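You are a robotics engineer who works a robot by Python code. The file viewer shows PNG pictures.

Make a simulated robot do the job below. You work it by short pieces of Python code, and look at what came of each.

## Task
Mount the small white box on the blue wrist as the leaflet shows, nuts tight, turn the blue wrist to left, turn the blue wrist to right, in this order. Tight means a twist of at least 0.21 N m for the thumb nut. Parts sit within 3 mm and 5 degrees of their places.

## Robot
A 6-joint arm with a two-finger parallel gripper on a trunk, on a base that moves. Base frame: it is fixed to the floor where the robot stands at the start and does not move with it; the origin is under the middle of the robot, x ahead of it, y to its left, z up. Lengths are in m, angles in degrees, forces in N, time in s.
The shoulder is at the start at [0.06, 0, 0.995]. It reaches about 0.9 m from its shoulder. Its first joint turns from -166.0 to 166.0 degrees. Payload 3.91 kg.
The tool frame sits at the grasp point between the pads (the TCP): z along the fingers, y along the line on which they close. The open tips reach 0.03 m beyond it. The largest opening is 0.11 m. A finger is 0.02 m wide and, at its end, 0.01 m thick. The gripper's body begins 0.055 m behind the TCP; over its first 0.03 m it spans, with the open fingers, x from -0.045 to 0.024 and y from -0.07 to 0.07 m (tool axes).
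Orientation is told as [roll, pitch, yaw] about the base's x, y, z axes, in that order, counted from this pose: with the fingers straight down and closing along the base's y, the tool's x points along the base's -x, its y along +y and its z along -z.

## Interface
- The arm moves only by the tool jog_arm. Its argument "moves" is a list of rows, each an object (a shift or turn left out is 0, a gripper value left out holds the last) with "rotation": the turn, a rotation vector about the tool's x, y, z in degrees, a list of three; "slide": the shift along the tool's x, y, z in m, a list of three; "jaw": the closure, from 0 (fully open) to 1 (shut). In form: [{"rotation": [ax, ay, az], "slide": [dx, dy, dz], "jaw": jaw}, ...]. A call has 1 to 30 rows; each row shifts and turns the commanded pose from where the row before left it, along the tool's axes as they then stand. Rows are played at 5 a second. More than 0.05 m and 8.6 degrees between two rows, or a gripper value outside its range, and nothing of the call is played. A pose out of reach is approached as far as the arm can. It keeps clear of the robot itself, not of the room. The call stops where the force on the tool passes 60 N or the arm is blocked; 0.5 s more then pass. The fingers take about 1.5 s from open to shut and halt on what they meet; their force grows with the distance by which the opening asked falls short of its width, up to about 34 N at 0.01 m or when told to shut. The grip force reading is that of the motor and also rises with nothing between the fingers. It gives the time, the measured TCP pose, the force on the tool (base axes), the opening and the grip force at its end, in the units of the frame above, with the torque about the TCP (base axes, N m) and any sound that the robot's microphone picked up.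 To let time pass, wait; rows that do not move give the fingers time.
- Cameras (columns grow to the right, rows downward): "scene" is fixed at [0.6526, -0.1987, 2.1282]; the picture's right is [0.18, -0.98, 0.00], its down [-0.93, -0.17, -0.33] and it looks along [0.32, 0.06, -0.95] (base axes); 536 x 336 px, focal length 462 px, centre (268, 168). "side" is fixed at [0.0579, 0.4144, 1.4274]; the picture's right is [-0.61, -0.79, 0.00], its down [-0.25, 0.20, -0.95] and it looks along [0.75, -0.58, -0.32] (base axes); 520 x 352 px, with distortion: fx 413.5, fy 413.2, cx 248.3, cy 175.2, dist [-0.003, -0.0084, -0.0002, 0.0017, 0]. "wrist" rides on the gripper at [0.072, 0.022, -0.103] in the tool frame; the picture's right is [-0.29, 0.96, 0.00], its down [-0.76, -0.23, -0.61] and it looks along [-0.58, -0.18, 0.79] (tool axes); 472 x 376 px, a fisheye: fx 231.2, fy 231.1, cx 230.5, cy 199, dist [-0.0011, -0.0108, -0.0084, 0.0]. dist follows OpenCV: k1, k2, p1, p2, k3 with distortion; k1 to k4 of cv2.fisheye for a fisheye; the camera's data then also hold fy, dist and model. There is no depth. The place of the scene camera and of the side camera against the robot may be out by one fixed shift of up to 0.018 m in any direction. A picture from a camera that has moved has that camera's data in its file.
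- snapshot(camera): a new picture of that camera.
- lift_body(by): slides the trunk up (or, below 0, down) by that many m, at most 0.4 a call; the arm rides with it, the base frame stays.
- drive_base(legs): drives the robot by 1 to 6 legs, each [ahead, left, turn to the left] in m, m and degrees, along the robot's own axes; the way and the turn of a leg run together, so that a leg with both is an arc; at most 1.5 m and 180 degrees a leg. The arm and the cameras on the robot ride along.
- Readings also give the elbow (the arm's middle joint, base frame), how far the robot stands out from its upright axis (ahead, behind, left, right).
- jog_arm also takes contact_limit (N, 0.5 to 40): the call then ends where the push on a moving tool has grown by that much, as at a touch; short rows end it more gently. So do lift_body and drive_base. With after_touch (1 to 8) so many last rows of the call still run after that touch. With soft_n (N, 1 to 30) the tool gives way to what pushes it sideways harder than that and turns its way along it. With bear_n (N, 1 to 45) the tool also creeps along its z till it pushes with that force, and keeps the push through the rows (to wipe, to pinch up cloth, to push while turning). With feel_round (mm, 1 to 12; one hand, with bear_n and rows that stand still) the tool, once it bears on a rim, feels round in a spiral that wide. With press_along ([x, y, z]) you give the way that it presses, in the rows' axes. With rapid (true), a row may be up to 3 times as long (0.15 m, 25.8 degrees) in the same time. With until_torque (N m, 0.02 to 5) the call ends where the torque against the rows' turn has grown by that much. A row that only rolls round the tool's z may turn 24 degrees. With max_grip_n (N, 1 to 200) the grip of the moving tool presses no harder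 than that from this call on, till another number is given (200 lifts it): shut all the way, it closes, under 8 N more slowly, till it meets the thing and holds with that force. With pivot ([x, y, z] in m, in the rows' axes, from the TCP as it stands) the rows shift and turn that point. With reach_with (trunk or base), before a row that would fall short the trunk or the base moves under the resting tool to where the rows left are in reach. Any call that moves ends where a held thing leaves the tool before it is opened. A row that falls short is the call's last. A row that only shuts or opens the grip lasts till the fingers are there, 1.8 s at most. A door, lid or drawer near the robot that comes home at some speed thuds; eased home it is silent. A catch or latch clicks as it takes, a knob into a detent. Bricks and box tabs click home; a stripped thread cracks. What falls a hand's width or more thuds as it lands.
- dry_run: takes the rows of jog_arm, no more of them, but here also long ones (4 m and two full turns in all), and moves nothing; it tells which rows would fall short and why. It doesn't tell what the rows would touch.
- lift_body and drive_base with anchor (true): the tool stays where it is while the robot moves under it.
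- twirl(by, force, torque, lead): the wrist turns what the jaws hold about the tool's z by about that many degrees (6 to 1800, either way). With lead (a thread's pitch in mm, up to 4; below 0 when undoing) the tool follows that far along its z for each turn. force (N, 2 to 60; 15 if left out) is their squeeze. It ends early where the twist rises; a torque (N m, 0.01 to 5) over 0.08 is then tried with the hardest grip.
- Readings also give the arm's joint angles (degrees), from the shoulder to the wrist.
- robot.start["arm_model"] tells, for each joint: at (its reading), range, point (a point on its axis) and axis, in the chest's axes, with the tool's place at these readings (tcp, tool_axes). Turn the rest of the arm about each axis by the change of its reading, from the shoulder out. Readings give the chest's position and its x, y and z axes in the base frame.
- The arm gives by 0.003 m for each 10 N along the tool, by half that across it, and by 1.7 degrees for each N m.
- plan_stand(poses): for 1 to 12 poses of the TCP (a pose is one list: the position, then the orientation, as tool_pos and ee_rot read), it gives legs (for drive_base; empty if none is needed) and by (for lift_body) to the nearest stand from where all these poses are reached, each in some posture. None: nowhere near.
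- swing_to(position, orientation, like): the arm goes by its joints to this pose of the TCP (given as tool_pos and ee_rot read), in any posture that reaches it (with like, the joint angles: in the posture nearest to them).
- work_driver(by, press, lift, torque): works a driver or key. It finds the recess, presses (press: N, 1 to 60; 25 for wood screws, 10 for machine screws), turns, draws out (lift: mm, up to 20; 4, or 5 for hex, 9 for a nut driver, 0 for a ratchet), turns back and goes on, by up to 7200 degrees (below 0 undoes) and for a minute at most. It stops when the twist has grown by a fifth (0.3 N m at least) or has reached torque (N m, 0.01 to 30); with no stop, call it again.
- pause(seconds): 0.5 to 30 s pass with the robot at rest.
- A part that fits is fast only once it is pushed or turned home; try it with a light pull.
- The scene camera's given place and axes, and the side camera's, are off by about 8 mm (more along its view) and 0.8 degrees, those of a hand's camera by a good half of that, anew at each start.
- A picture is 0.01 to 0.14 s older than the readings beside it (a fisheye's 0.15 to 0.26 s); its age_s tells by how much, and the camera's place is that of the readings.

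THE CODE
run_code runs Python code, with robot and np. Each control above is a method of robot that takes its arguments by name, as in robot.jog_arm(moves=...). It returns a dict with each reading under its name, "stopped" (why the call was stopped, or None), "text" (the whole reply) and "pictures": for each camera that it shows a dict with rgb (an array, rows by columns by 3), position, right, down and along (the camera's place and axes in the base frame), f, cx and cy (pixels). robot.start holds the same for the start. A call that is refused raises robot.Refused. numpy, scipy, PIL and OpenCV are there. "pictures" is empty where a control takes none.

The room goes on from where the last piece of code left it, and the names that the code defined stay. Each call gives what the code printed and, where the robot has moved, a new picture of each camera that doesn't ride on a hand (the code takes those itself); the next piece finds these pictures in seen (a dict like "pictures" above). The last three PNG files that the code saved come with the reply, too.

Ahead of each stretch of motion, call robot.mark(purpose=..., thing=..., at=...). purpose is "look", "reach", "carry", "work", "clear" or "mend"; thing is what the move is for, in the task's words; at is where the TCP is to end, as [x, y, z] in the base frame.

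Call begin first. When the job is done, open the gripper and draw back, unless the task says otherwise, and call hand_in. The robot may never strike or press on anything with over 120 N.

Request:
begin()

```text
The code runs in /workdir/runs/start0.
t: 0.0
tool_pos: [0.3325, -0.2176, 1.2699]
ee_rot: [0.0, 0.0, 0.0]
contact_force: [0.3, -0.8, 0.4]
ft_torque: [0.02, 0.01, 0.01]
width: 0.1098
grip_force: 0.1
joint angles: [38.7, 9.7, 0.0, 55.1, 0.0, 115.1, -38.7]
elbow: [0.0833, -0.0186, 1.3605]
trunk travel left (down, up): [-0.435, 0.155]
robot x, y, heading: [0.001, -0.0023, 0.3]
stands out: [0.388, 0.296, 0.296, 0.296]
chest position: [0.0011, -0.0007, 0.9951]
chest axes: [[1.0, 0.0, -0.0002], [0.0, 1.0, -0.0001], [0.0002, 0.0001, 1.0]]
at 0 s; pictures: scene, side
```

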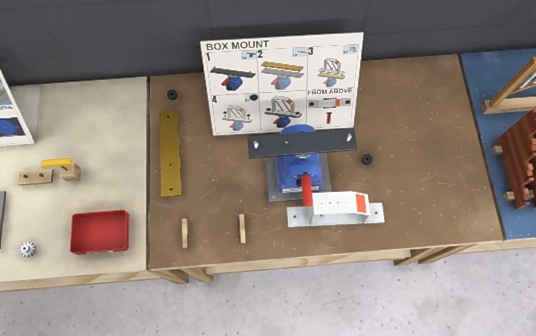

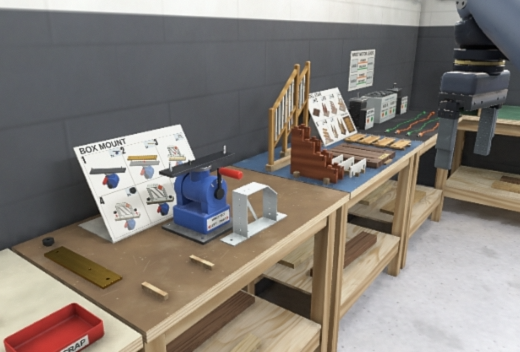

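```python
from PIL import Image
import cv2, json
print({k:v for k,v in robot.start.items() if k not in('pictures','text')})
for k,p in robot.start['pictures'].items():
    print(k,{a:b for a,b in p.items() if a!='rgb'})
def crop(p,box,s,name):
    im=Image.fromarray(p['rgb'] if isinstance(p,dict) else p).crop(box)
    im=im.resize((int(im.width*s),int(im.height*s)),Image.LANCZOS); im.save(name)
P0=robot.start['pictures']
crop(P0['scene'],(140,20,410,270),4,'a.png')
crop(P0['side'],(20,110,310,320),4,'b.png')
w=robot.snapshot(camera='wrist')
print(w['text'])
crop(w['pictures']['wrist'],(0,0,472,376),2,'c.png')
```

```text
{'stopped': None, 't': 0.0, 'tool_pos': [0.3325, -0.2176, 1.2699], 'ee_rot': [0.0, 0.0, 0.0], 'contact_force': [0.3, -0.8, 0.4], 'ft_torque': [0.02, 0.01, 0.01], 'width': 0.1098, 'grip_force': 0.1, 'joint angles': [38.7, 9.7, 0.0, 55.1, 0.0, 115.1, -38.7], 'elbow': [0.0833, -0.0186, 1.3605], 'trunk travel left (down, up)': [-0.435, 0.155], 'robot x, y, heading': [0.001, -0.0023, 0.3], 'stands out': [0.388, 0.296, 0.296, 0.296], 'chest position': [0.0011, -0.0007, 0.9951], 'chest axes': [[1.0, 0.0, -0.0002], [0.0, 1.0, -0.0001], [0.0002, 0.0001, 1.0]], 'arm_model': {'at': [38.71, 9.74, 0.0, 55.11, -0.01, 115.14, -38.71], 'range': [[-164.0, 164.0], [-84.0, 118.0], [0.0, 0.0], [2.0, 152.0], [-164.0, 164.0], [-115.0, 115.0], [-172.0, 172.0]], 'point': [[0.0598, -0.0001, -0.1655], [0.0598, -0.0001, 0.0002], [0.0742, -0.0116, 0.1078], [0.0847, -0.0201, 0.364], [0.1706, -0.089, 0.3825], [0.332, -0.2183, 0.4796], [0.332, -0.2183, 0.4096]], 'axis': [[0.0002, 0.0001, -1.0], [0.6254, 0.7803, 0.0002], [0.0, 0.0, 0.0], [0.6254, 0.7803, 0.0002], [0.7063, -0.5662, 0.425], [0.6255, 0.7803, 0.0001], [0.0002, 0.0, -1.0]], 'slides': [False, False, False, False, False, False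, False], 'tcp': [0.332, -0.2183, 0.2746], 'tool_axes': [[-1.0, 0.0, -0.0002], [0.0, 1.0, 0.0], [0.0002, 0.0, -1.0]]}}
scene {'position': array([ 0.6526, -0.1987,  2.1282]), 'right': array([ 0.178, -0.984,  0.   ]), 'down': array([-0.9303, -0.1683, -0.326 ]), 'along': array([ 0.3208,  0.058 , -0.9454]), 'f': 461.6, 'cx': 268.0, 'cy': 168.0, 'age_s': 0.049}
wrist {'position': array([ 0.2596, -0.1956,  1.3721]), 'right': array([ 0.2904,  0.9569, -0.0019]), 'down': array([ 0.7602, -0.2294,  0.6079]), 'along': array([ 0.5813, -0.178 , -0.794 ]), 'f': 231.2, 'cx': 230.5, 'cy': 199.0, 'fy': 231.1, 'dist': array([-0.0011, -0.0108, -0.0084,  0.    ]), 'model': 'fisheye', 'age_s': 0.252}
side {'position': array([0.0579, 0.4144, 1.4274]), 'right': array([-0.613 , -0.7901,  0.    ]), 'down': array([-0.2519,  0.1955, -0.9478]), 'along': array([ 0.7488, -0.581 , -0.3188]), 'f': 413.5, 'cx': 248.3, 'cy': 175.2, 'fy': 413.2, 'dist': array([-0.003 , -0.0084, -0.0002,  0.0017,  0.    ]), 'model': 'radial', 'age_s': 0.043}
taken
at 0 s; pictures: a.png, b.png, c.png
```

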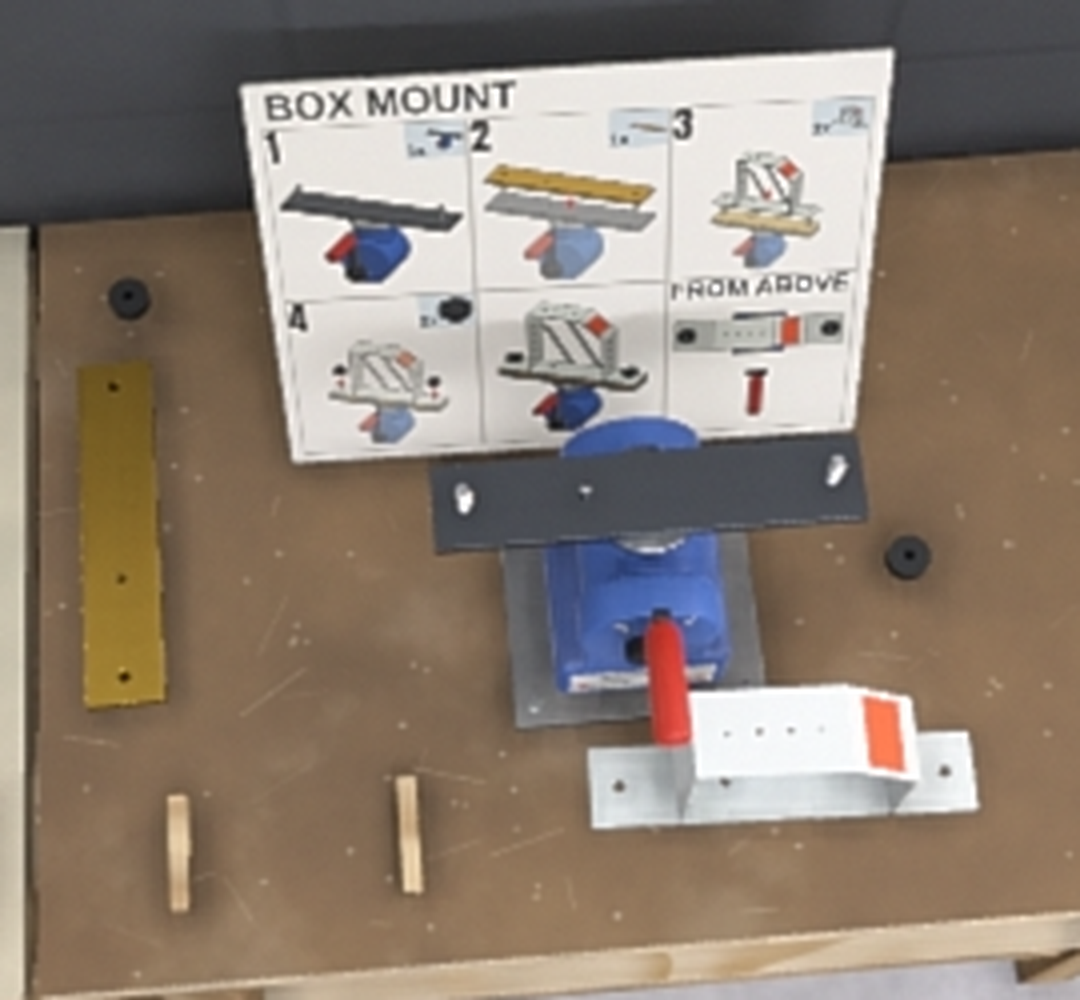

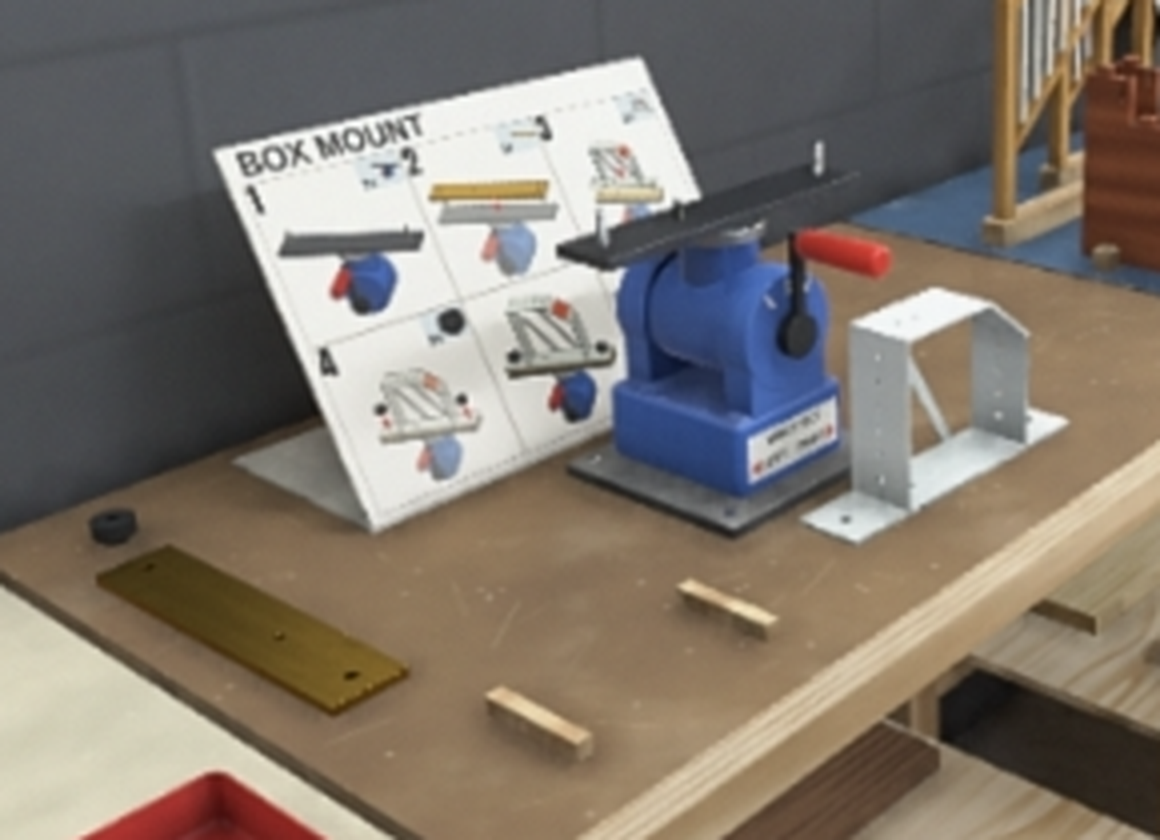

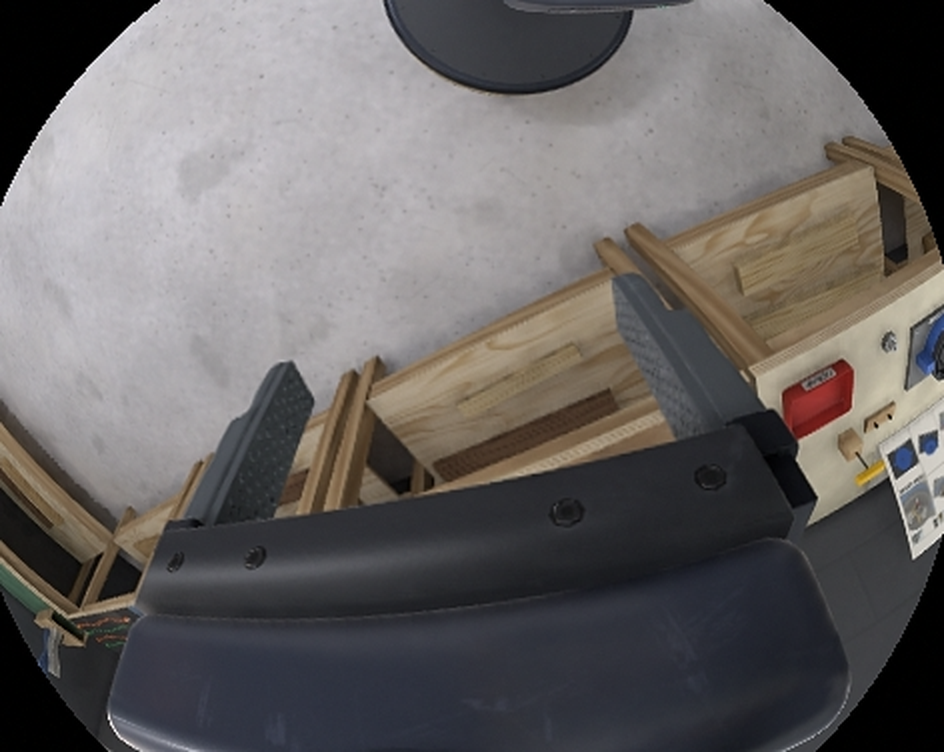

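```python
def avg(cam,n=8):
    ps=[robot.snapshot(camera=cam)['pictures'][cam] for i in range(n)]
    p=dict(ps[-1]); p['rgb']=np.clip(np.mean([q['rgb'].astype(float) for q in ps],0)+.5,0,255).astype(np.uint8); return p
S=avg('scene',12); D=avg('side',12)
def cropg(p,box,s,name,step=10,pts=None,gam=None):
    from PIL import ImageDraw
    a=p['rgb'] if isinstance(p,dict) else p
    if gam: a=(255*(a/255.)**gam).astype(np.uint8)
    im=Image.fromarray(a).crop(box)
    im=im.resize((int(im.width*s),int(im.height*s)),Image.BICUBIC)
    d=ImageDraw.Draw(im)
    for x in range((box[0]//step+1)*step,box[2],step):
        X=(x-box[0])*s; d.line([(X,0),(X,8)],fill=(0,255,0)); d.text((X+2,8),str(x),fill=(0,255,0))
    for y in range((box[1]//step+1)*step,box[3],step):
        Y=(y-box[1])*s; d.line([(0,Y),(8,Y)],fill=(0,255,0)); d.text((10,Y-4),str(y),fill=(0,255,0))
    if pts is not None:
        for (u,v) in pts:
            X=(u-box[0])*s;Y=(v-box[1])*s
            d.line([(X-4,Y),(X+4,Y)],fill=(255,0,255)); d.line([(X,Y-4),(X,Y+4)],fill=(255,0,255))
    im.save(name)
cropg(S,(195,25,370,140),7,'a.png')
cropg(S,(240,115,395,235),8,'b.png')
cropg(D,(150,135,295,255),8,'c.png')
```

```text
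at 0 s; pictures: a.png, b.png, c.png
```

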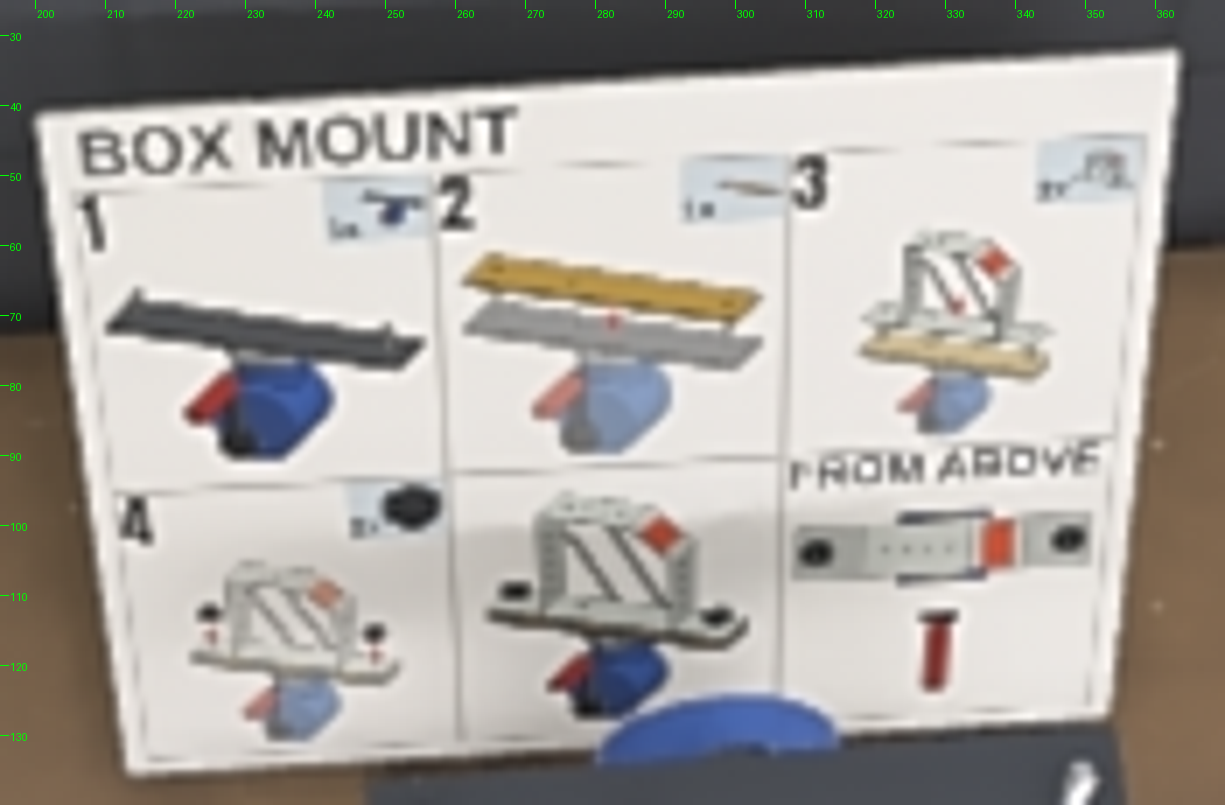

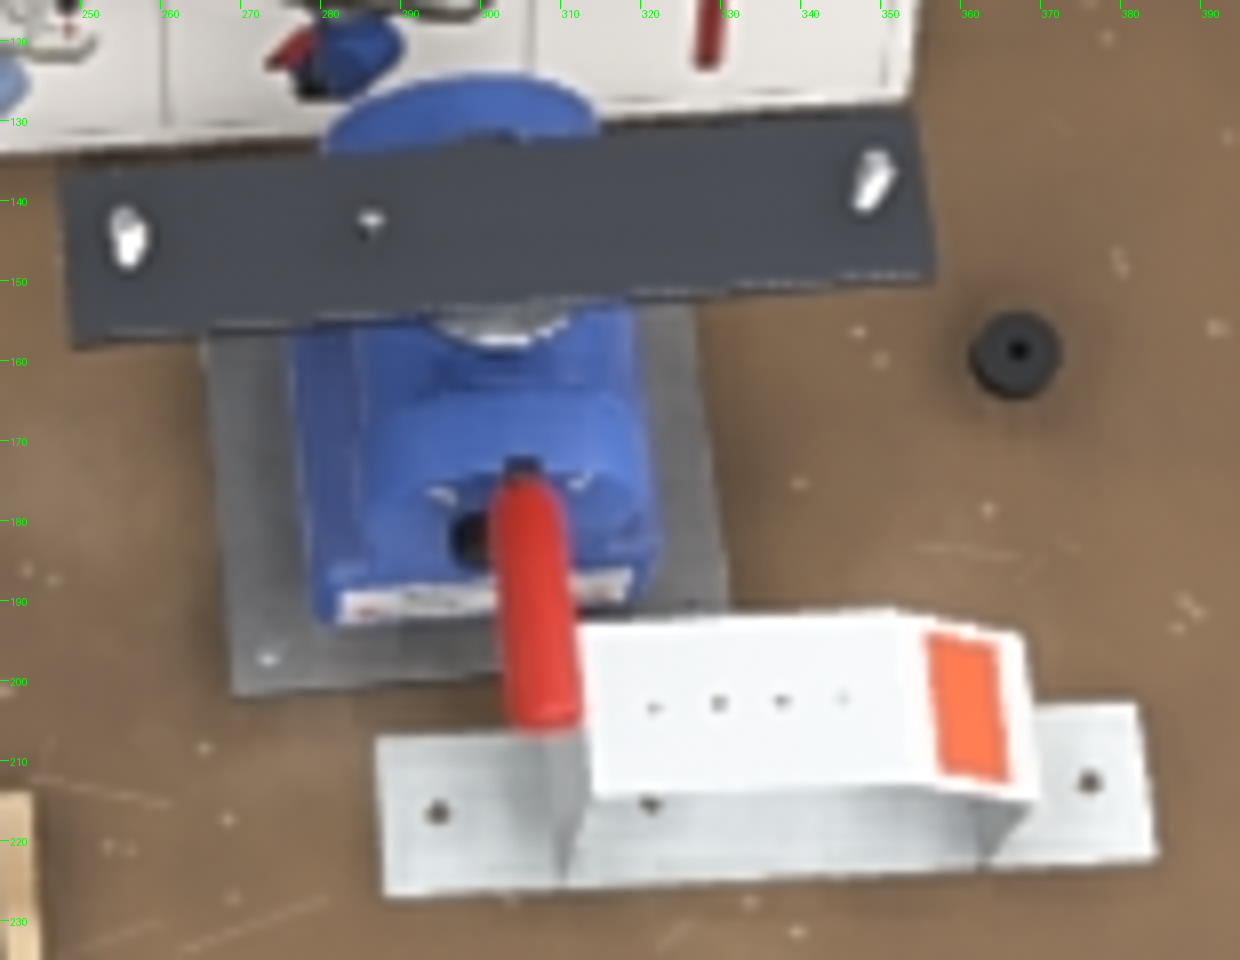

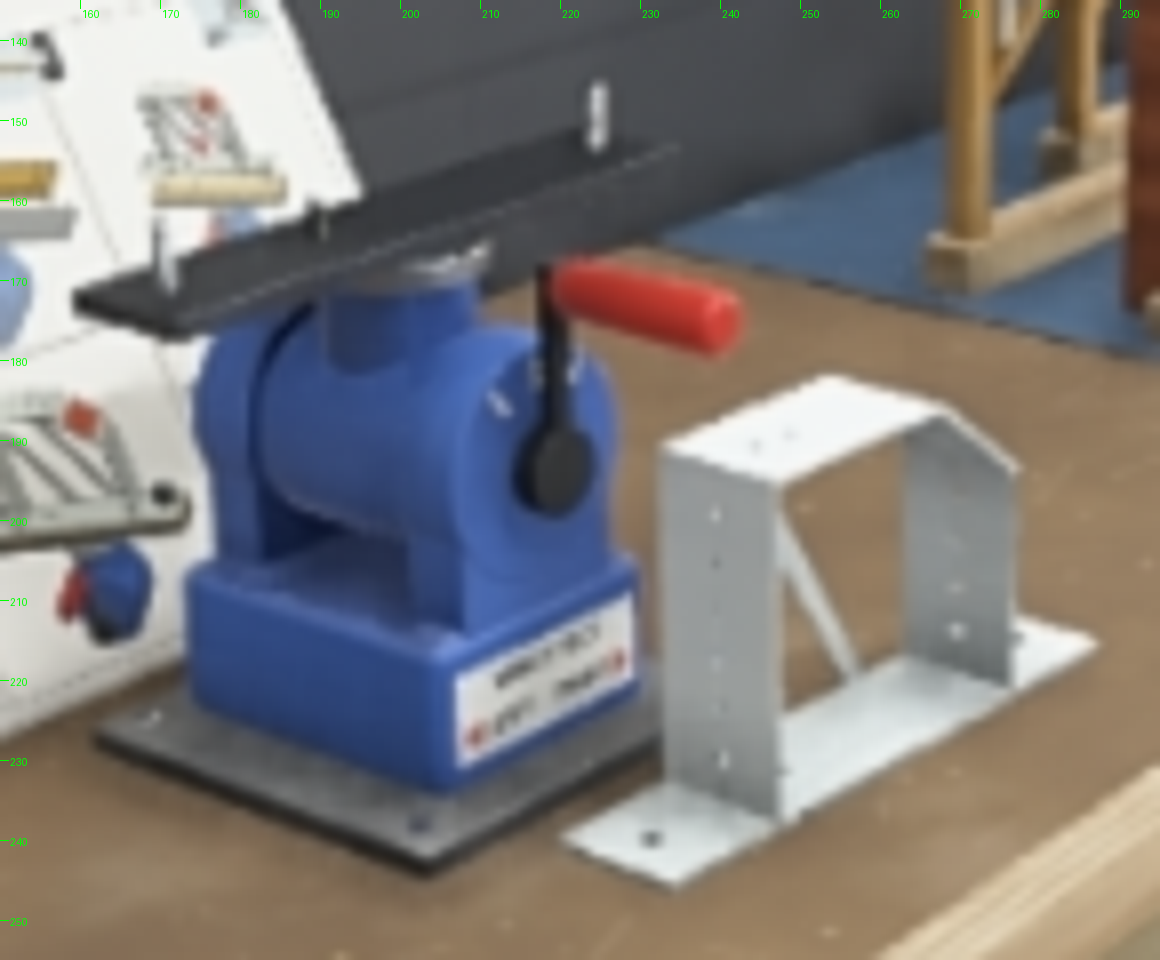

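```python
from scipy.spatial.transform import Rotation as Rot
from scipy.optimize import least_squares
np.set_printoptions(precision=4,suppress=True,linewidth=160)
def Kof(p): return np.array([[p['f'],0,p['cx']],[0,p.get('fy',p['f']),p['cy']],[0,0,1.]])
def Rc(p):
    M=np.array([p['right'],p['down'],p['along']]).T
    u,s,vt=np.linalg.svd(M); return u@vt
def ray(p,uv):
    uv=np.array(uv,float).reshape(1,1,2)
    if p.get('model')=='fisheye':
        x=(uv[0,0,0]-p['cx'])/p['f']; y=(uv[0,0,1]-p['cy'])/p['fy']; td=np.hypot(x,y); k=p['dist']; t=td
        for i in range(20):
            t=t-(t*(1+k[0]*t**2+k[1]*t**4+k[2]*t**6)-td)/(1+3*k[0]*t**2+5*k[1]*t**4+7*k[2]*t**6)
        d=np.array([np.sin(t)*x/td,np.sin(t)*y/td,np.cos(t)])
    else:
        n=cv2.undistortPoints(uv,Kof(p),np.array(p.get('dist',np.zeros(5)),float))[0,0]; d=np.array([n[0],n[1],1.])
    d=Rc(p)@d; return np.array(p['position'],float),d/np.linalg.norm(d)
def proj(p,X):
    X=np.atleast_2d(X); c=(X-p['position'])@Rc(p)
    if p.get('model')=='fisheye':
        r=np.hypot(c[:,0],c[:,1]); t=np.arctan2(r,c[:,2]); k=p['dist']; td=t*(1+k[0]*t**2+k[1]*t**4+k[2]*t**6)
        return np.c_[p['cx']+p['f']*td*c[:,0]/r,p['cy']+p['fy']*td*c[:,1]/r]
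    return cv2.projectPoints(c.astype(float),np.zeros(3),np.zeros(3),Kof(p),np.array(p.get('dist',np.zeros(5)),float))[0][:,0]
def tri(*obs):
    A=np.zeros((3,3));b=np.zeros(3);R=[]
    for p,uv in obs:
        o,d=ray(p,uv); M=np.eye(3)-np.outer(d,d); A+=M;b+=M@o;R.append((o,M))
    X=np.linalg.solve(A,b); return X,np.array([np.linalg.norm(M@(X-o)) for o,M in R])
def onz(p,uv,z):
    o,d=ray(p,uv); return o+d*(z-o[2])/d[2]
sc=lambda x,y:(240+x/8,115+y/8); sd=lambda x,y:(150+x/8,135+y/8)
pairs={'Lbase':(sc(129,256),sd(170,290)),'Ltop':(sc(125,218),sd(166,216)),'Rbase':(sc(867,200),sd(597,149)),'Rtop':(sc(877,160),sd(599,83)),
'pintop':(sc(371,218),sd(317,203)),'plFL':(sc(72,349),sd(175,325)),'plBL':(sc(56,174),sd(75,293)),'plFR':(sc(935,281),sd(682,146)),
'boxhL':(sc(438,812),sd(652,838)),'boxhR':(sc(1090,782),sd(1017,638)),'boxFL':(sc(386,896),sd(677,886)),'boxBL':(sc(376,739),sd(560,839)),'boxFR':(sc(1158,856),sd(1098,643)),
'boxtFL':(sc(594,797),sd(778,482)),'boxtFR':(sc(915,785),sd(940,405)),'boxtBR':(sc(890,609),sd(832,376)),'boxsFR':(sc(1037,799),sd(1020,467)),
'hand_end':(sc(544,712),sd(724,320)),'baseFL':(sc(232,695),sd(428,861))}
T0={}
for k,(a,b) in pairs.items():
    T0[k],e=tri((S,a),(D,b)); print(k,T0[k],e)
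cropg(S,(145,80,265,260),6,'a.png')
cropg(D,(30,225,230,310),6,'b.png')
```

```text
Lbase [ 1.0627 -0.0933  1.0669] [0.002 0.002]
Ltop [ 1.0637 -0.0931  1.0941] [0.0012 0.0012]
Rbase [ 1.1214 -0.3158  1.0675] [0.0015 0.0015]
Rtop [ 1.1215 -0.3154  1.0953] [0.0003 0.0003]
pintop [ 1.0828 -0.1651  1.081 ] [0.0021 0.0021]
plFL [ 1.0313 -0.0802  1.0646] [0.0035 0.0035]
plBL [ 1.0855 -0.0666  1.0655] [0.0008 0.0008]
plFR [ 1.0968 -0.3397  1.0702] [0.0009 0.0009]
boxhL [ 0.9559 -0.22    0.8561] [0.0005 0.0005]
boxhR [ 1.0068 -0.4446  0.8576] [0. 0.]
boxFL [ 0.9233 -0.2072  0.8544] [0.0001 0.0001]
boxBL [ 0.9785 -0.1942  0.8547] [0.0005 0.0005]
boxFR [ 0.9852 -0.471   0.8557] [0.0001 0.0001]
boxtFL [ 0.9372 -0.265   0.9925] [0.0008 0.0008]
boxtFR [ 0.9597 -0.3625  0.9936] [0.0023 0.0023]
boxtBR [ 1.0139 -0.3498  0.9932] [0.0002 0.0002]
boxsFR [ 0.9707 -0.4102  0.9539] [0.0008 0.0008]
hand_end [ 0.9431 -0.2438  1.0571] [0.0007 0.0007]
baseFL [ 0.984  -0.141   0.8604] [0.001 0.001]
at 0 s; pictures: a.png, b.png
```

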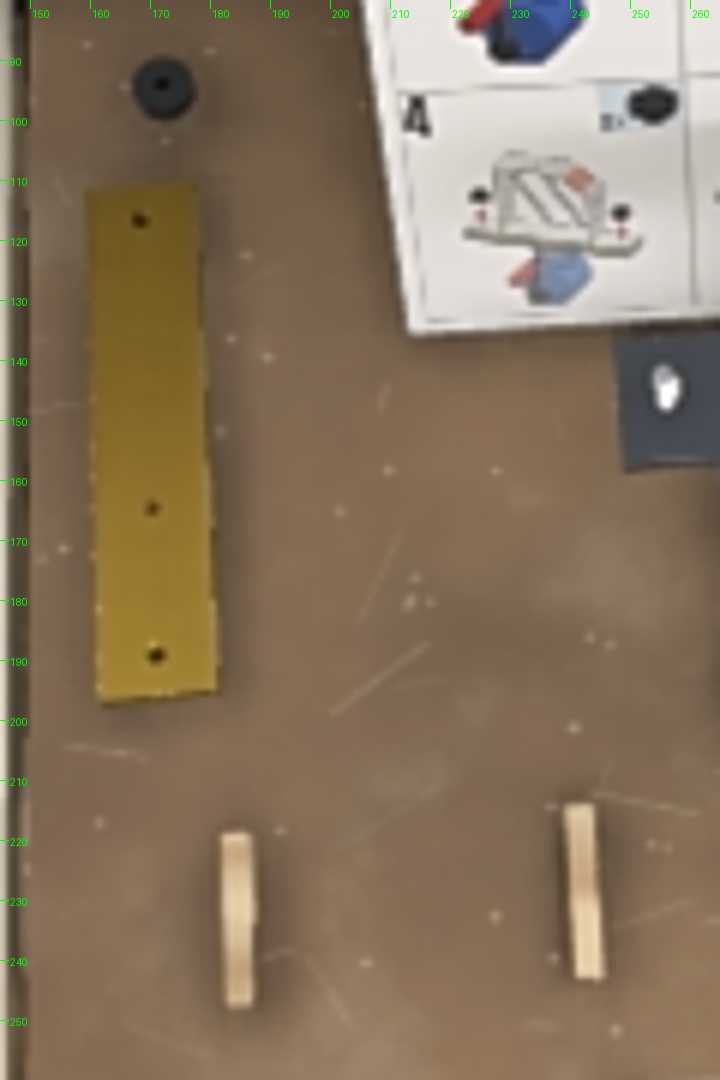

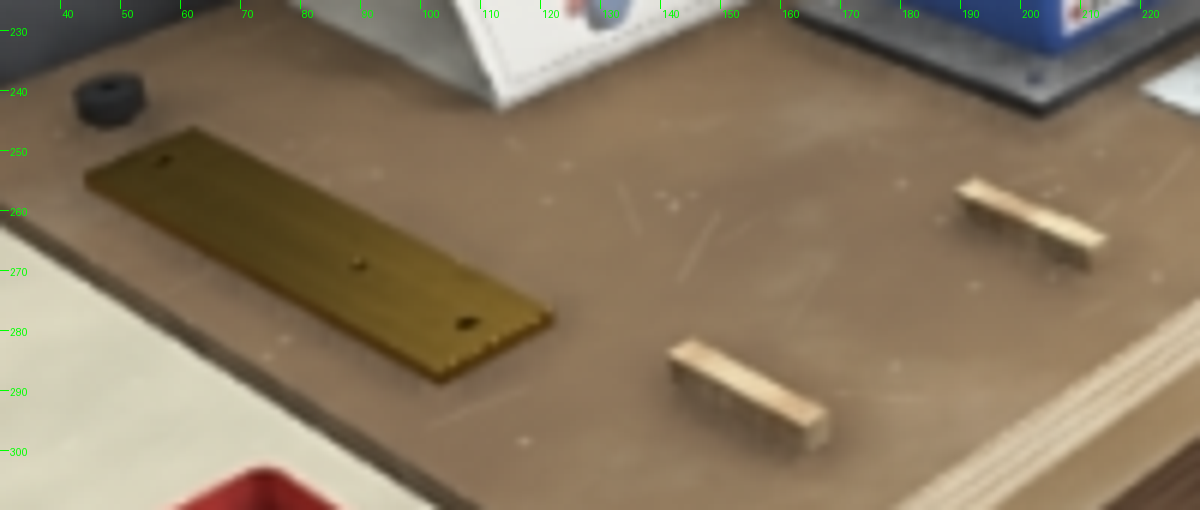

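```python
sc2=lambda x,y:(145+x/6,80+y/6); sd2=lambda x,y:(30+x/6,225+y/6)
pairs={'sh_far':(sc2(140,220),sd2(165,160)),'sh_mid':(sc2(152,508),sd2(360,265)),'sh_near':(sc2(156,656),sd2(467,323)),
's_NL':(sc2(97,702),sd2(440,374)),'s_NR':(sc2(220,688),sd2(553,313)),'s_FL':(sc2(86,189),sd2(85,175)),'s_FR':(sc2(197,181),sd2(193,127)),
'nutL':(sc2(162,84),sd2(108,87)),'leafBL':(sc2(410,333),sd2(500,107)),'blk1':(sc2(238,833),sd2(680,346)),'blk2':(sc2(579,805),sd2(965,184))}
for k,(a,b) in pairs.items():
    T0[k],e=tri((S,a),(D,b)); print(k,T0[k],e)
print('leafTL',tri((S,(200,41.3)),(D,(73.2,147))),'TR',tri((S,(363.5,32)),(D,(180.3,124))))
print('nutR',onz(S,sc(1019,350),T0['nutL'][2]))
for uv in [(148,269),(300,257),(500,241)]: print(onz(S,uv,.852))
v=T0['Rbase']-T0['Lbase']; print(np.linalg.norm(v),np.degrees(np.arctan2(v[1],v[0])))
v=T0['boxhR']-T0['boxhL']; print(np.linalg.norm(v),np.degrees(np.arctan2(v[1],v[0])))
v=T0['sh_far']-T0['sh_near']; print(np.linalg.norm(v),np.degrees(np.arctan2(v[1],v[0])), np.linalg.norm(T0['sh_mid']-T0['sh_near']))
cropg(D,(195,195,240,240),20,'a.png',step=5)
cropg(D,(35,228,65,255),25,'b.png',step=5,gam=.6)
cropg(S,(352,145,382,175),25,'c.png',step=5,gam=.6)
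print([m for m in dir(robot) if not m.startswith('_')])
```

```text
sh_far [1.1929 0.2072 0.8569] [0.0016 0.0016]
sh_mid [1.0447 0.1641 0.8565] [0.0023 0.0023]
sh_near [0.9721 0.1437 0.8566] [0.0023 0.0023]
s_NL [0.9448 0.1654 0.8555] [0.0016 0.0016]
s_NR [0.963  0.1107 0.8531] [0.0024 0.0024]
s_FL [1.2061 0.2394 0.8542] [0.0016 0.0016]
s_FR [1.221  0.1862 0.8548] [0.0031 0.0031]
nutL [1.2656 0.2129 0.8664] [0.0025 0.0025]
leafBL [1.159  0.0607 0.8514] [0.0016 0.0016]
blk1 [0.8943 0.0838 0.8619] [0.0026 0.0026]
blk2 [ 0.9348 -0.0711  0.864 ] [0.0017 0.0017]
leafTL (array([1.3034, 0.098 , 1.1178]), array([0.0026, 0.0026])) TR (array([ 1.4033, -0.3121,  1.1196]), array([0.0008, 0.0008]))
nutR [ 1.1603 -0.4009  0.8664]
[0.7417 0.149  0.852 ]
[ 0.8472 -0.2527  0.852 ]
[ 0.9895 -0.7916  0.852 ]
0.2300898787707541 -75.23135871448393
0.23027555772200967 -77.23483988307936
0.22980708252027895 16.04780000159927 0.0754372855082723
['Refused', 'start']
at 0 s; pictures: a.png, b.png, c.png
```

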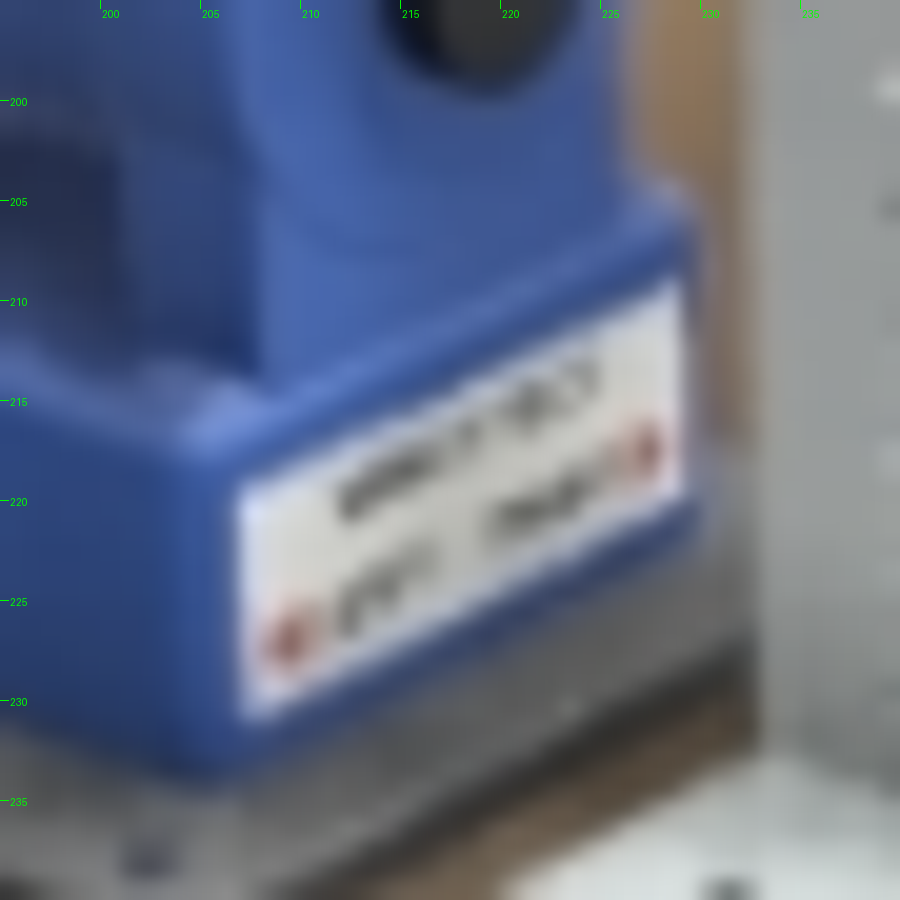

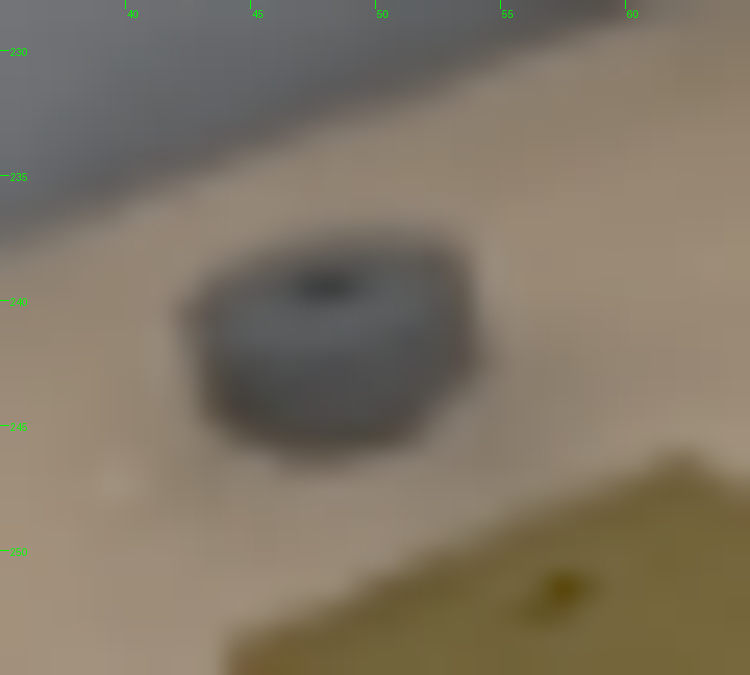

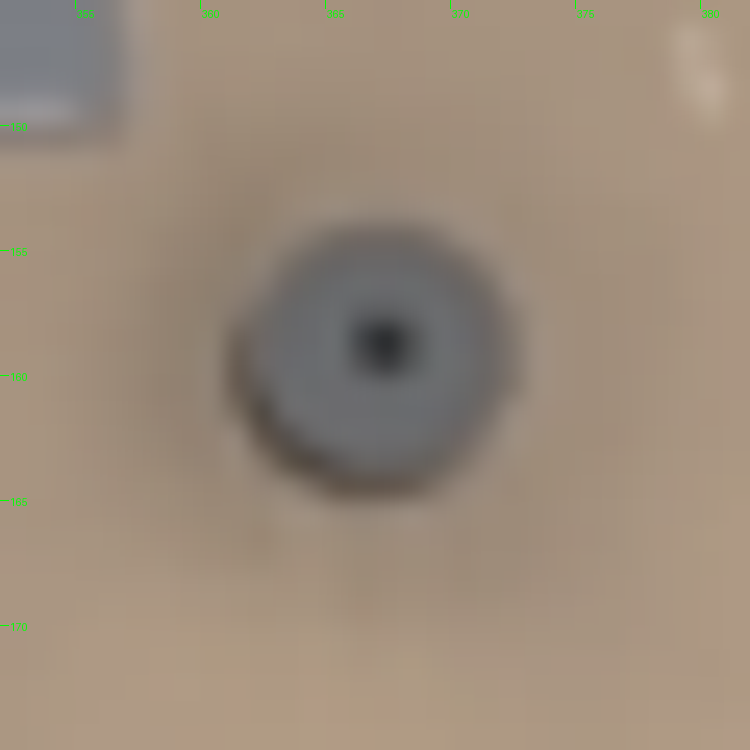

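```python
W0=avg('wrist',6)
cropg(W0,(150,0,472,230),4,'a.png',step=20)
cropg(D,(130,180,420,352),4,'b.png',step=20)
cropg(S,(120,220,536,336),3,'c.png',step=20)
th=np.radians(14.8); U=np.array([np.cos(th),np.sin(th),0]); V=np.array([-np.sin(th),np.cos(th),0]); Z=np.array([0,0,1.])
B=np.array([U,V,Z])
for k,x in T0.items(): print(k,B@x)
for poses in ([[1.2656,.2129,.885,0,0,15]],[[1.2656,.2129,.885,0,-25,15]],[[1.0825,.1755,.883,0,0,16],[1.092,-.2045,1.15,0,0,-75],[1.092,-.2045,1.25,0,0,-75],[.98,-.32,.99,0,0,-77]]):
    print(robot.plan_stand(poses=poses)['text'])
```

```text
Lbase [ 1.0036 -0.3616  1.0669]
Ltop [ 1.0046 -0.3617  1.0941]
Rbase [ 1.0035 -0.5917  1.0675]
Rtop [ 1.0038 -0.5914  1.0953]
pintop [ 1.0047 -0.4362  1.081 ]
plFL [ 0.9766 -0.341   1.0646]
plBL [ 1.0325 -0.3417  1.0655]
plFR [ 0.9737 -0.6086  1.0702]
boxhL [ 0.868  -0.4569  0.8561]
boxhR [ 0.8599 -0.687   0.8576]
boxFL [ 0.8397 -0.4362  0.8544]
boxBL [ 0.8964 -0.4377  0.8547]
boxFR [ 0.8322 -0.7071  0.8557]
boxtFL [ 0.8384 -0.4956  0.9925]
boxtFR [ 0.8353 -0.5957  0.9936]
boxtBR [ 0.891  -0.5972  0.9932]
boxsFR [ 0.8337 -0.6445  0.9539]
hand_end [ 0.8495 -0.4766  1.0571]
baseFL [ 0.9153 -0.3877  0.8604]
sh_far [ 1.2063 -0.1044  0.8569]
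sh_mid [ 1.052  -0.1082  0.8565]
sh_near [ 0.9766 -0.1094  0.8566]
s_NL [ 0.9558 -0.0814  0.8555]
s_NR [ 0.9593 -0.139   0.8531]
s_FL [ 1.2272 -0.0766  0.8542]
s_FR [ 1.2281 -0.1319  0.8548]
nutL [ 1.278  -0.1174  0.8664]
leafBL [ 1.1361 -0.2374  0.8514]
blk1 [ 0.8861 -0.1475  0.8619]
blk2 [ 0.8857 -0.3075  0.864 ]
legs: None
by: None
legs: None
by: None
legs: [[0.525, -0.15, 0.0]]
by: 0.1
at 0 s; pictures: scene, side, a.png, b.png, c.png
```

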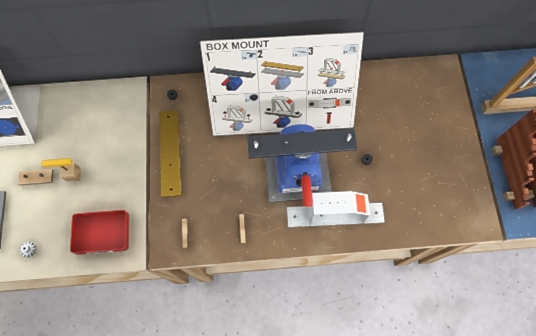

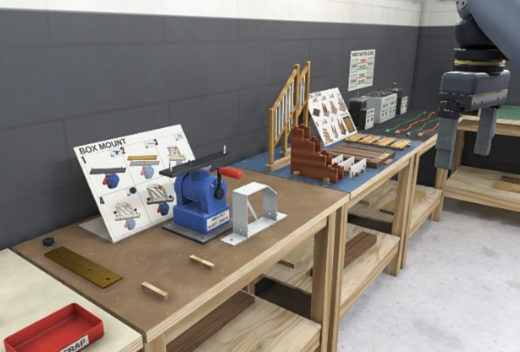

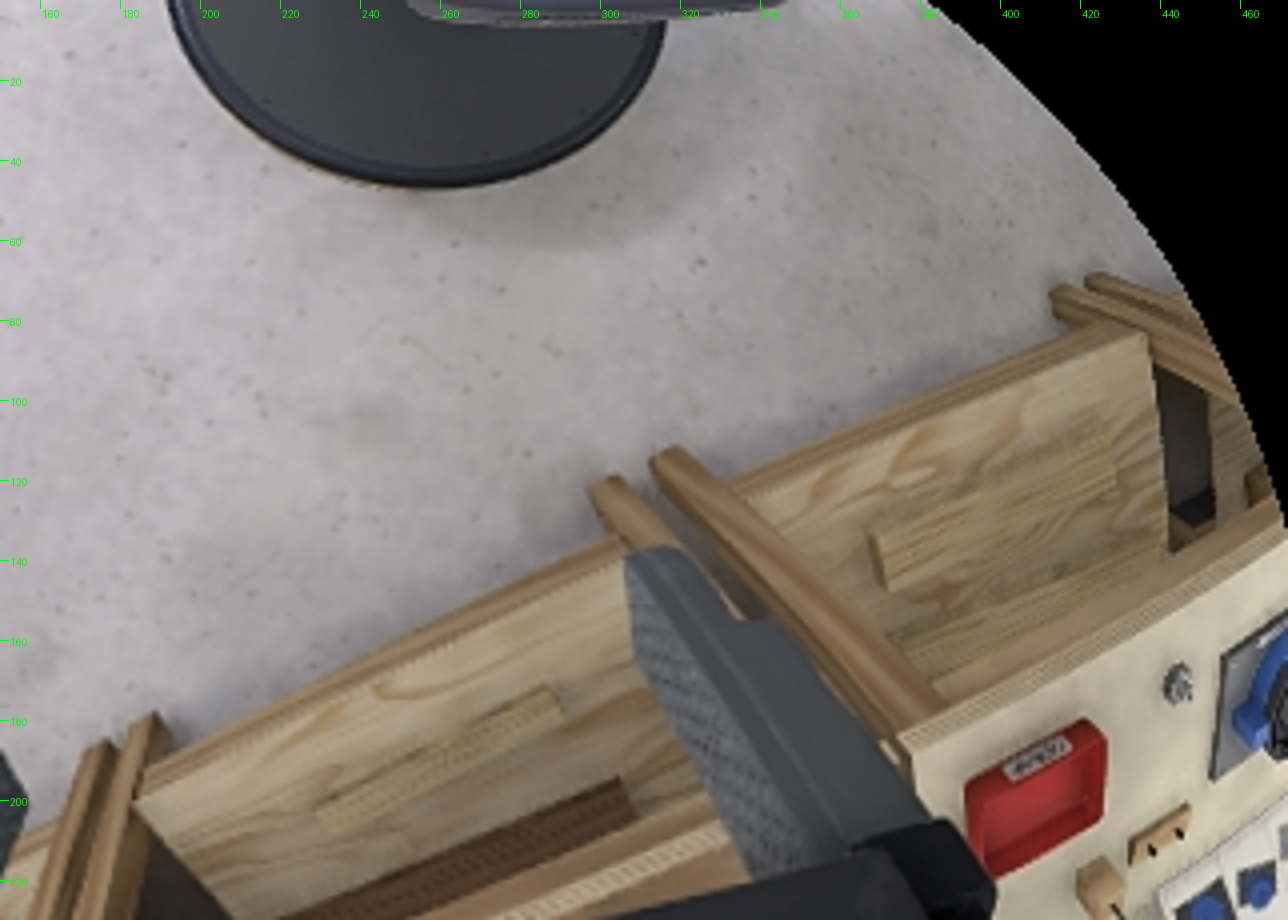

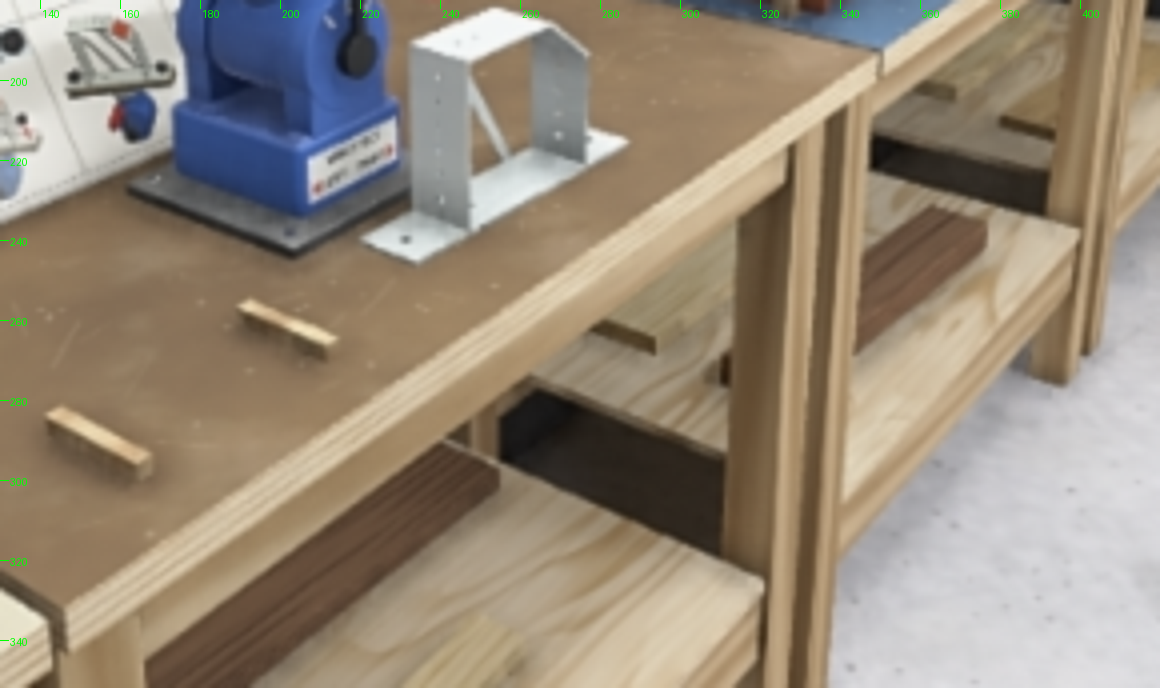

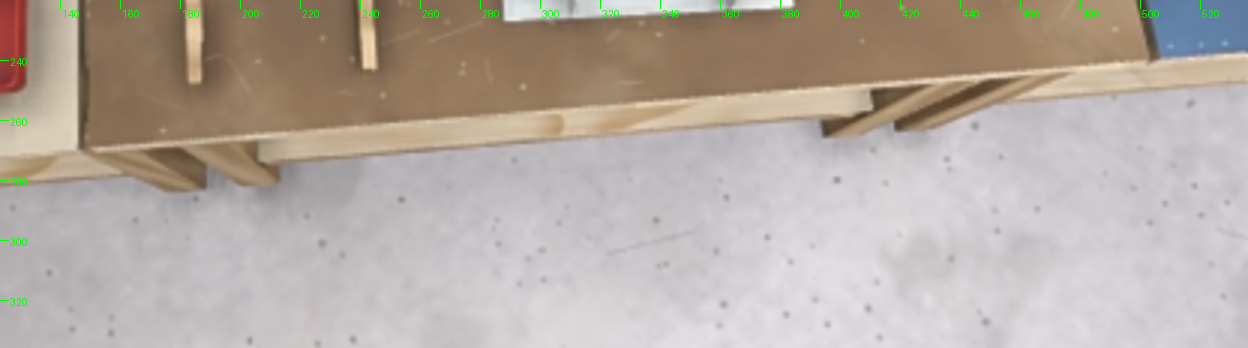

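```python
X,e=tri((D,(320.75,325)),(W0,(183.75,200)),(S,(410.7,257))); print('shelf',B@X,e)
for uv in [(120+279/3,220+183/3),(120+825/3,220+136/3)]: print('leg',B@onz(S,uv,0))
for uv in [(150+615/4,477/4),(150+155/4,712/4)]: print('leg w',B@onz(W0,uv,0))
for uv in [(150,268.5),(300,256),(502,240)]: print('edge',B@onz(S,uv,.851))
X,e=tri((D,(130+50/4,180+620/4)),(W0,(150+912/4,748/4)),(S,(120+80/3,220+150/3))); print('corner',B@X,e)
for z in (0.1,.2,.3,.35):
    print(z,[np.linalg.norm(onz(W0,(150+x/4,y/4),z)[:2]).round(3) for x,y in [(168,5),(250,130),(430,188),(600,135),(665,30)]])
am=robot.start['arm_model']
def fk(q):
    Tm=np.eye(4); pts=[]
    for i in range(7):
        a=np.array(am['axis'][i]); p=np.array(am['point'][i]); pts.append((Tm@np.r_[p,1])[:3])
        if np.linalg.norm(a)<.5: continue
        R=Rot.from_rotvec(a/np.linalg.norm(a)*np.radians(q[i]-am['at'][i])).as_matrix()
        M=np.eye(4);M[:3,:3]=R;M[:3,3]=p-R@p; Tm=Tm@M
    return (Tm@np.r_[am['tcp'],1])[:3],Tm[:3,:3]@np.array(am['tool_axes']).T,np.array(pts)
for q4 in (2,10,20): 
    p,R,pts=fk([0,90,0,q4,0,90,0]); print(q4,np.linalg.norm(pts[5]-pts[1]))
```

```text
shelf [ 0.7944 -0.9536  0.2634] [0.0099 0.0144 0.0066]
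leg [ 0.7955 -0.1278  0.    ]
leg [ 0.7994 -0.9555  0.    ]
leg w [ 0.7975 -0.0859  0.    ]
leg w [ 0.7792 -0.9628  0.    ]
edge [ 0.7562 -0.0506  0.851 ]
edge [ 0.7574 -0.4611  0.851 ]
edge [ 0.7568 -1.0248  0.851 ]
corner [ 0.7558 -0.0387  0.8431] [0.0045 0.0027 0.002 ]
0.1 [np.float64(0.309), np.float64(0.297), np.float64(0.294), np.float64(0.315), np.float64(0.334)]
0.2 [np.float64(0.296), np.float64(0.297), np.float64(0.295), np.float64(0.299), np.float64(0.302)]
0.3 [np.float64(0.285), np.float64(0.297), np.float64(0.295), np.float64(0.285), np.float64(0.271)]
0.35 [np.float64(0.281), np.float64(0.298), np.float64(0.296), np.float64(0.279), np.float64(0.257)]
2 0.6988109672495059
10 0.6920677569459772
20 0.6789106786917586
at 0 s; pictures: none, as the robot has not moved
```

```python
R0=np.diag([-1.,1,-1])
def Rof(rpy): return Rot.from_euler('xyz',rpy,degrees=True).as_matrix()@R0
def rpyof(R): return Rot.from_matrix(R@R0.T).as_euler('xyz',degrees=True)
p0=np.array(robot.start['tool_pos']); 
loc=[[0,0,0],[0,.055,.03],[0,-.055,.03],[.072,.022,-.103]]+[[x,y,z] for x in(-.045,.024) for y in (-.07,.07) for z in (-.055,-.085)]
pts=proj(D,p0+np.array(loc)@R0.T); print(pts)
cropg(D,(410,0,520,185),6,'a.png',pts=pts,gam=.6)
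cropg(W0,(0,100,472,376),2.6,'b.png',step=20,pts=proj(W0,p0+np.array([l for l in loc if l[0]<.05])@R0.T),gam=.6)
```

```text
[[468.2369 146.3688]
 [446.5086 172.2624]
 [481.5386 159.1665]
 [530.8427  81.6682]
 [466.7149 101.8864]
 [469.8076  83.3247]
 [419.9371 110.8021]
 [422.7191  89.8047]
 [512.3874 107.3348]
 [516.4138  87.3285]
 [468.1348 117.8712]
 [472.0233  94.9925]]
at 0 s; pictures: a.png, b.png
```

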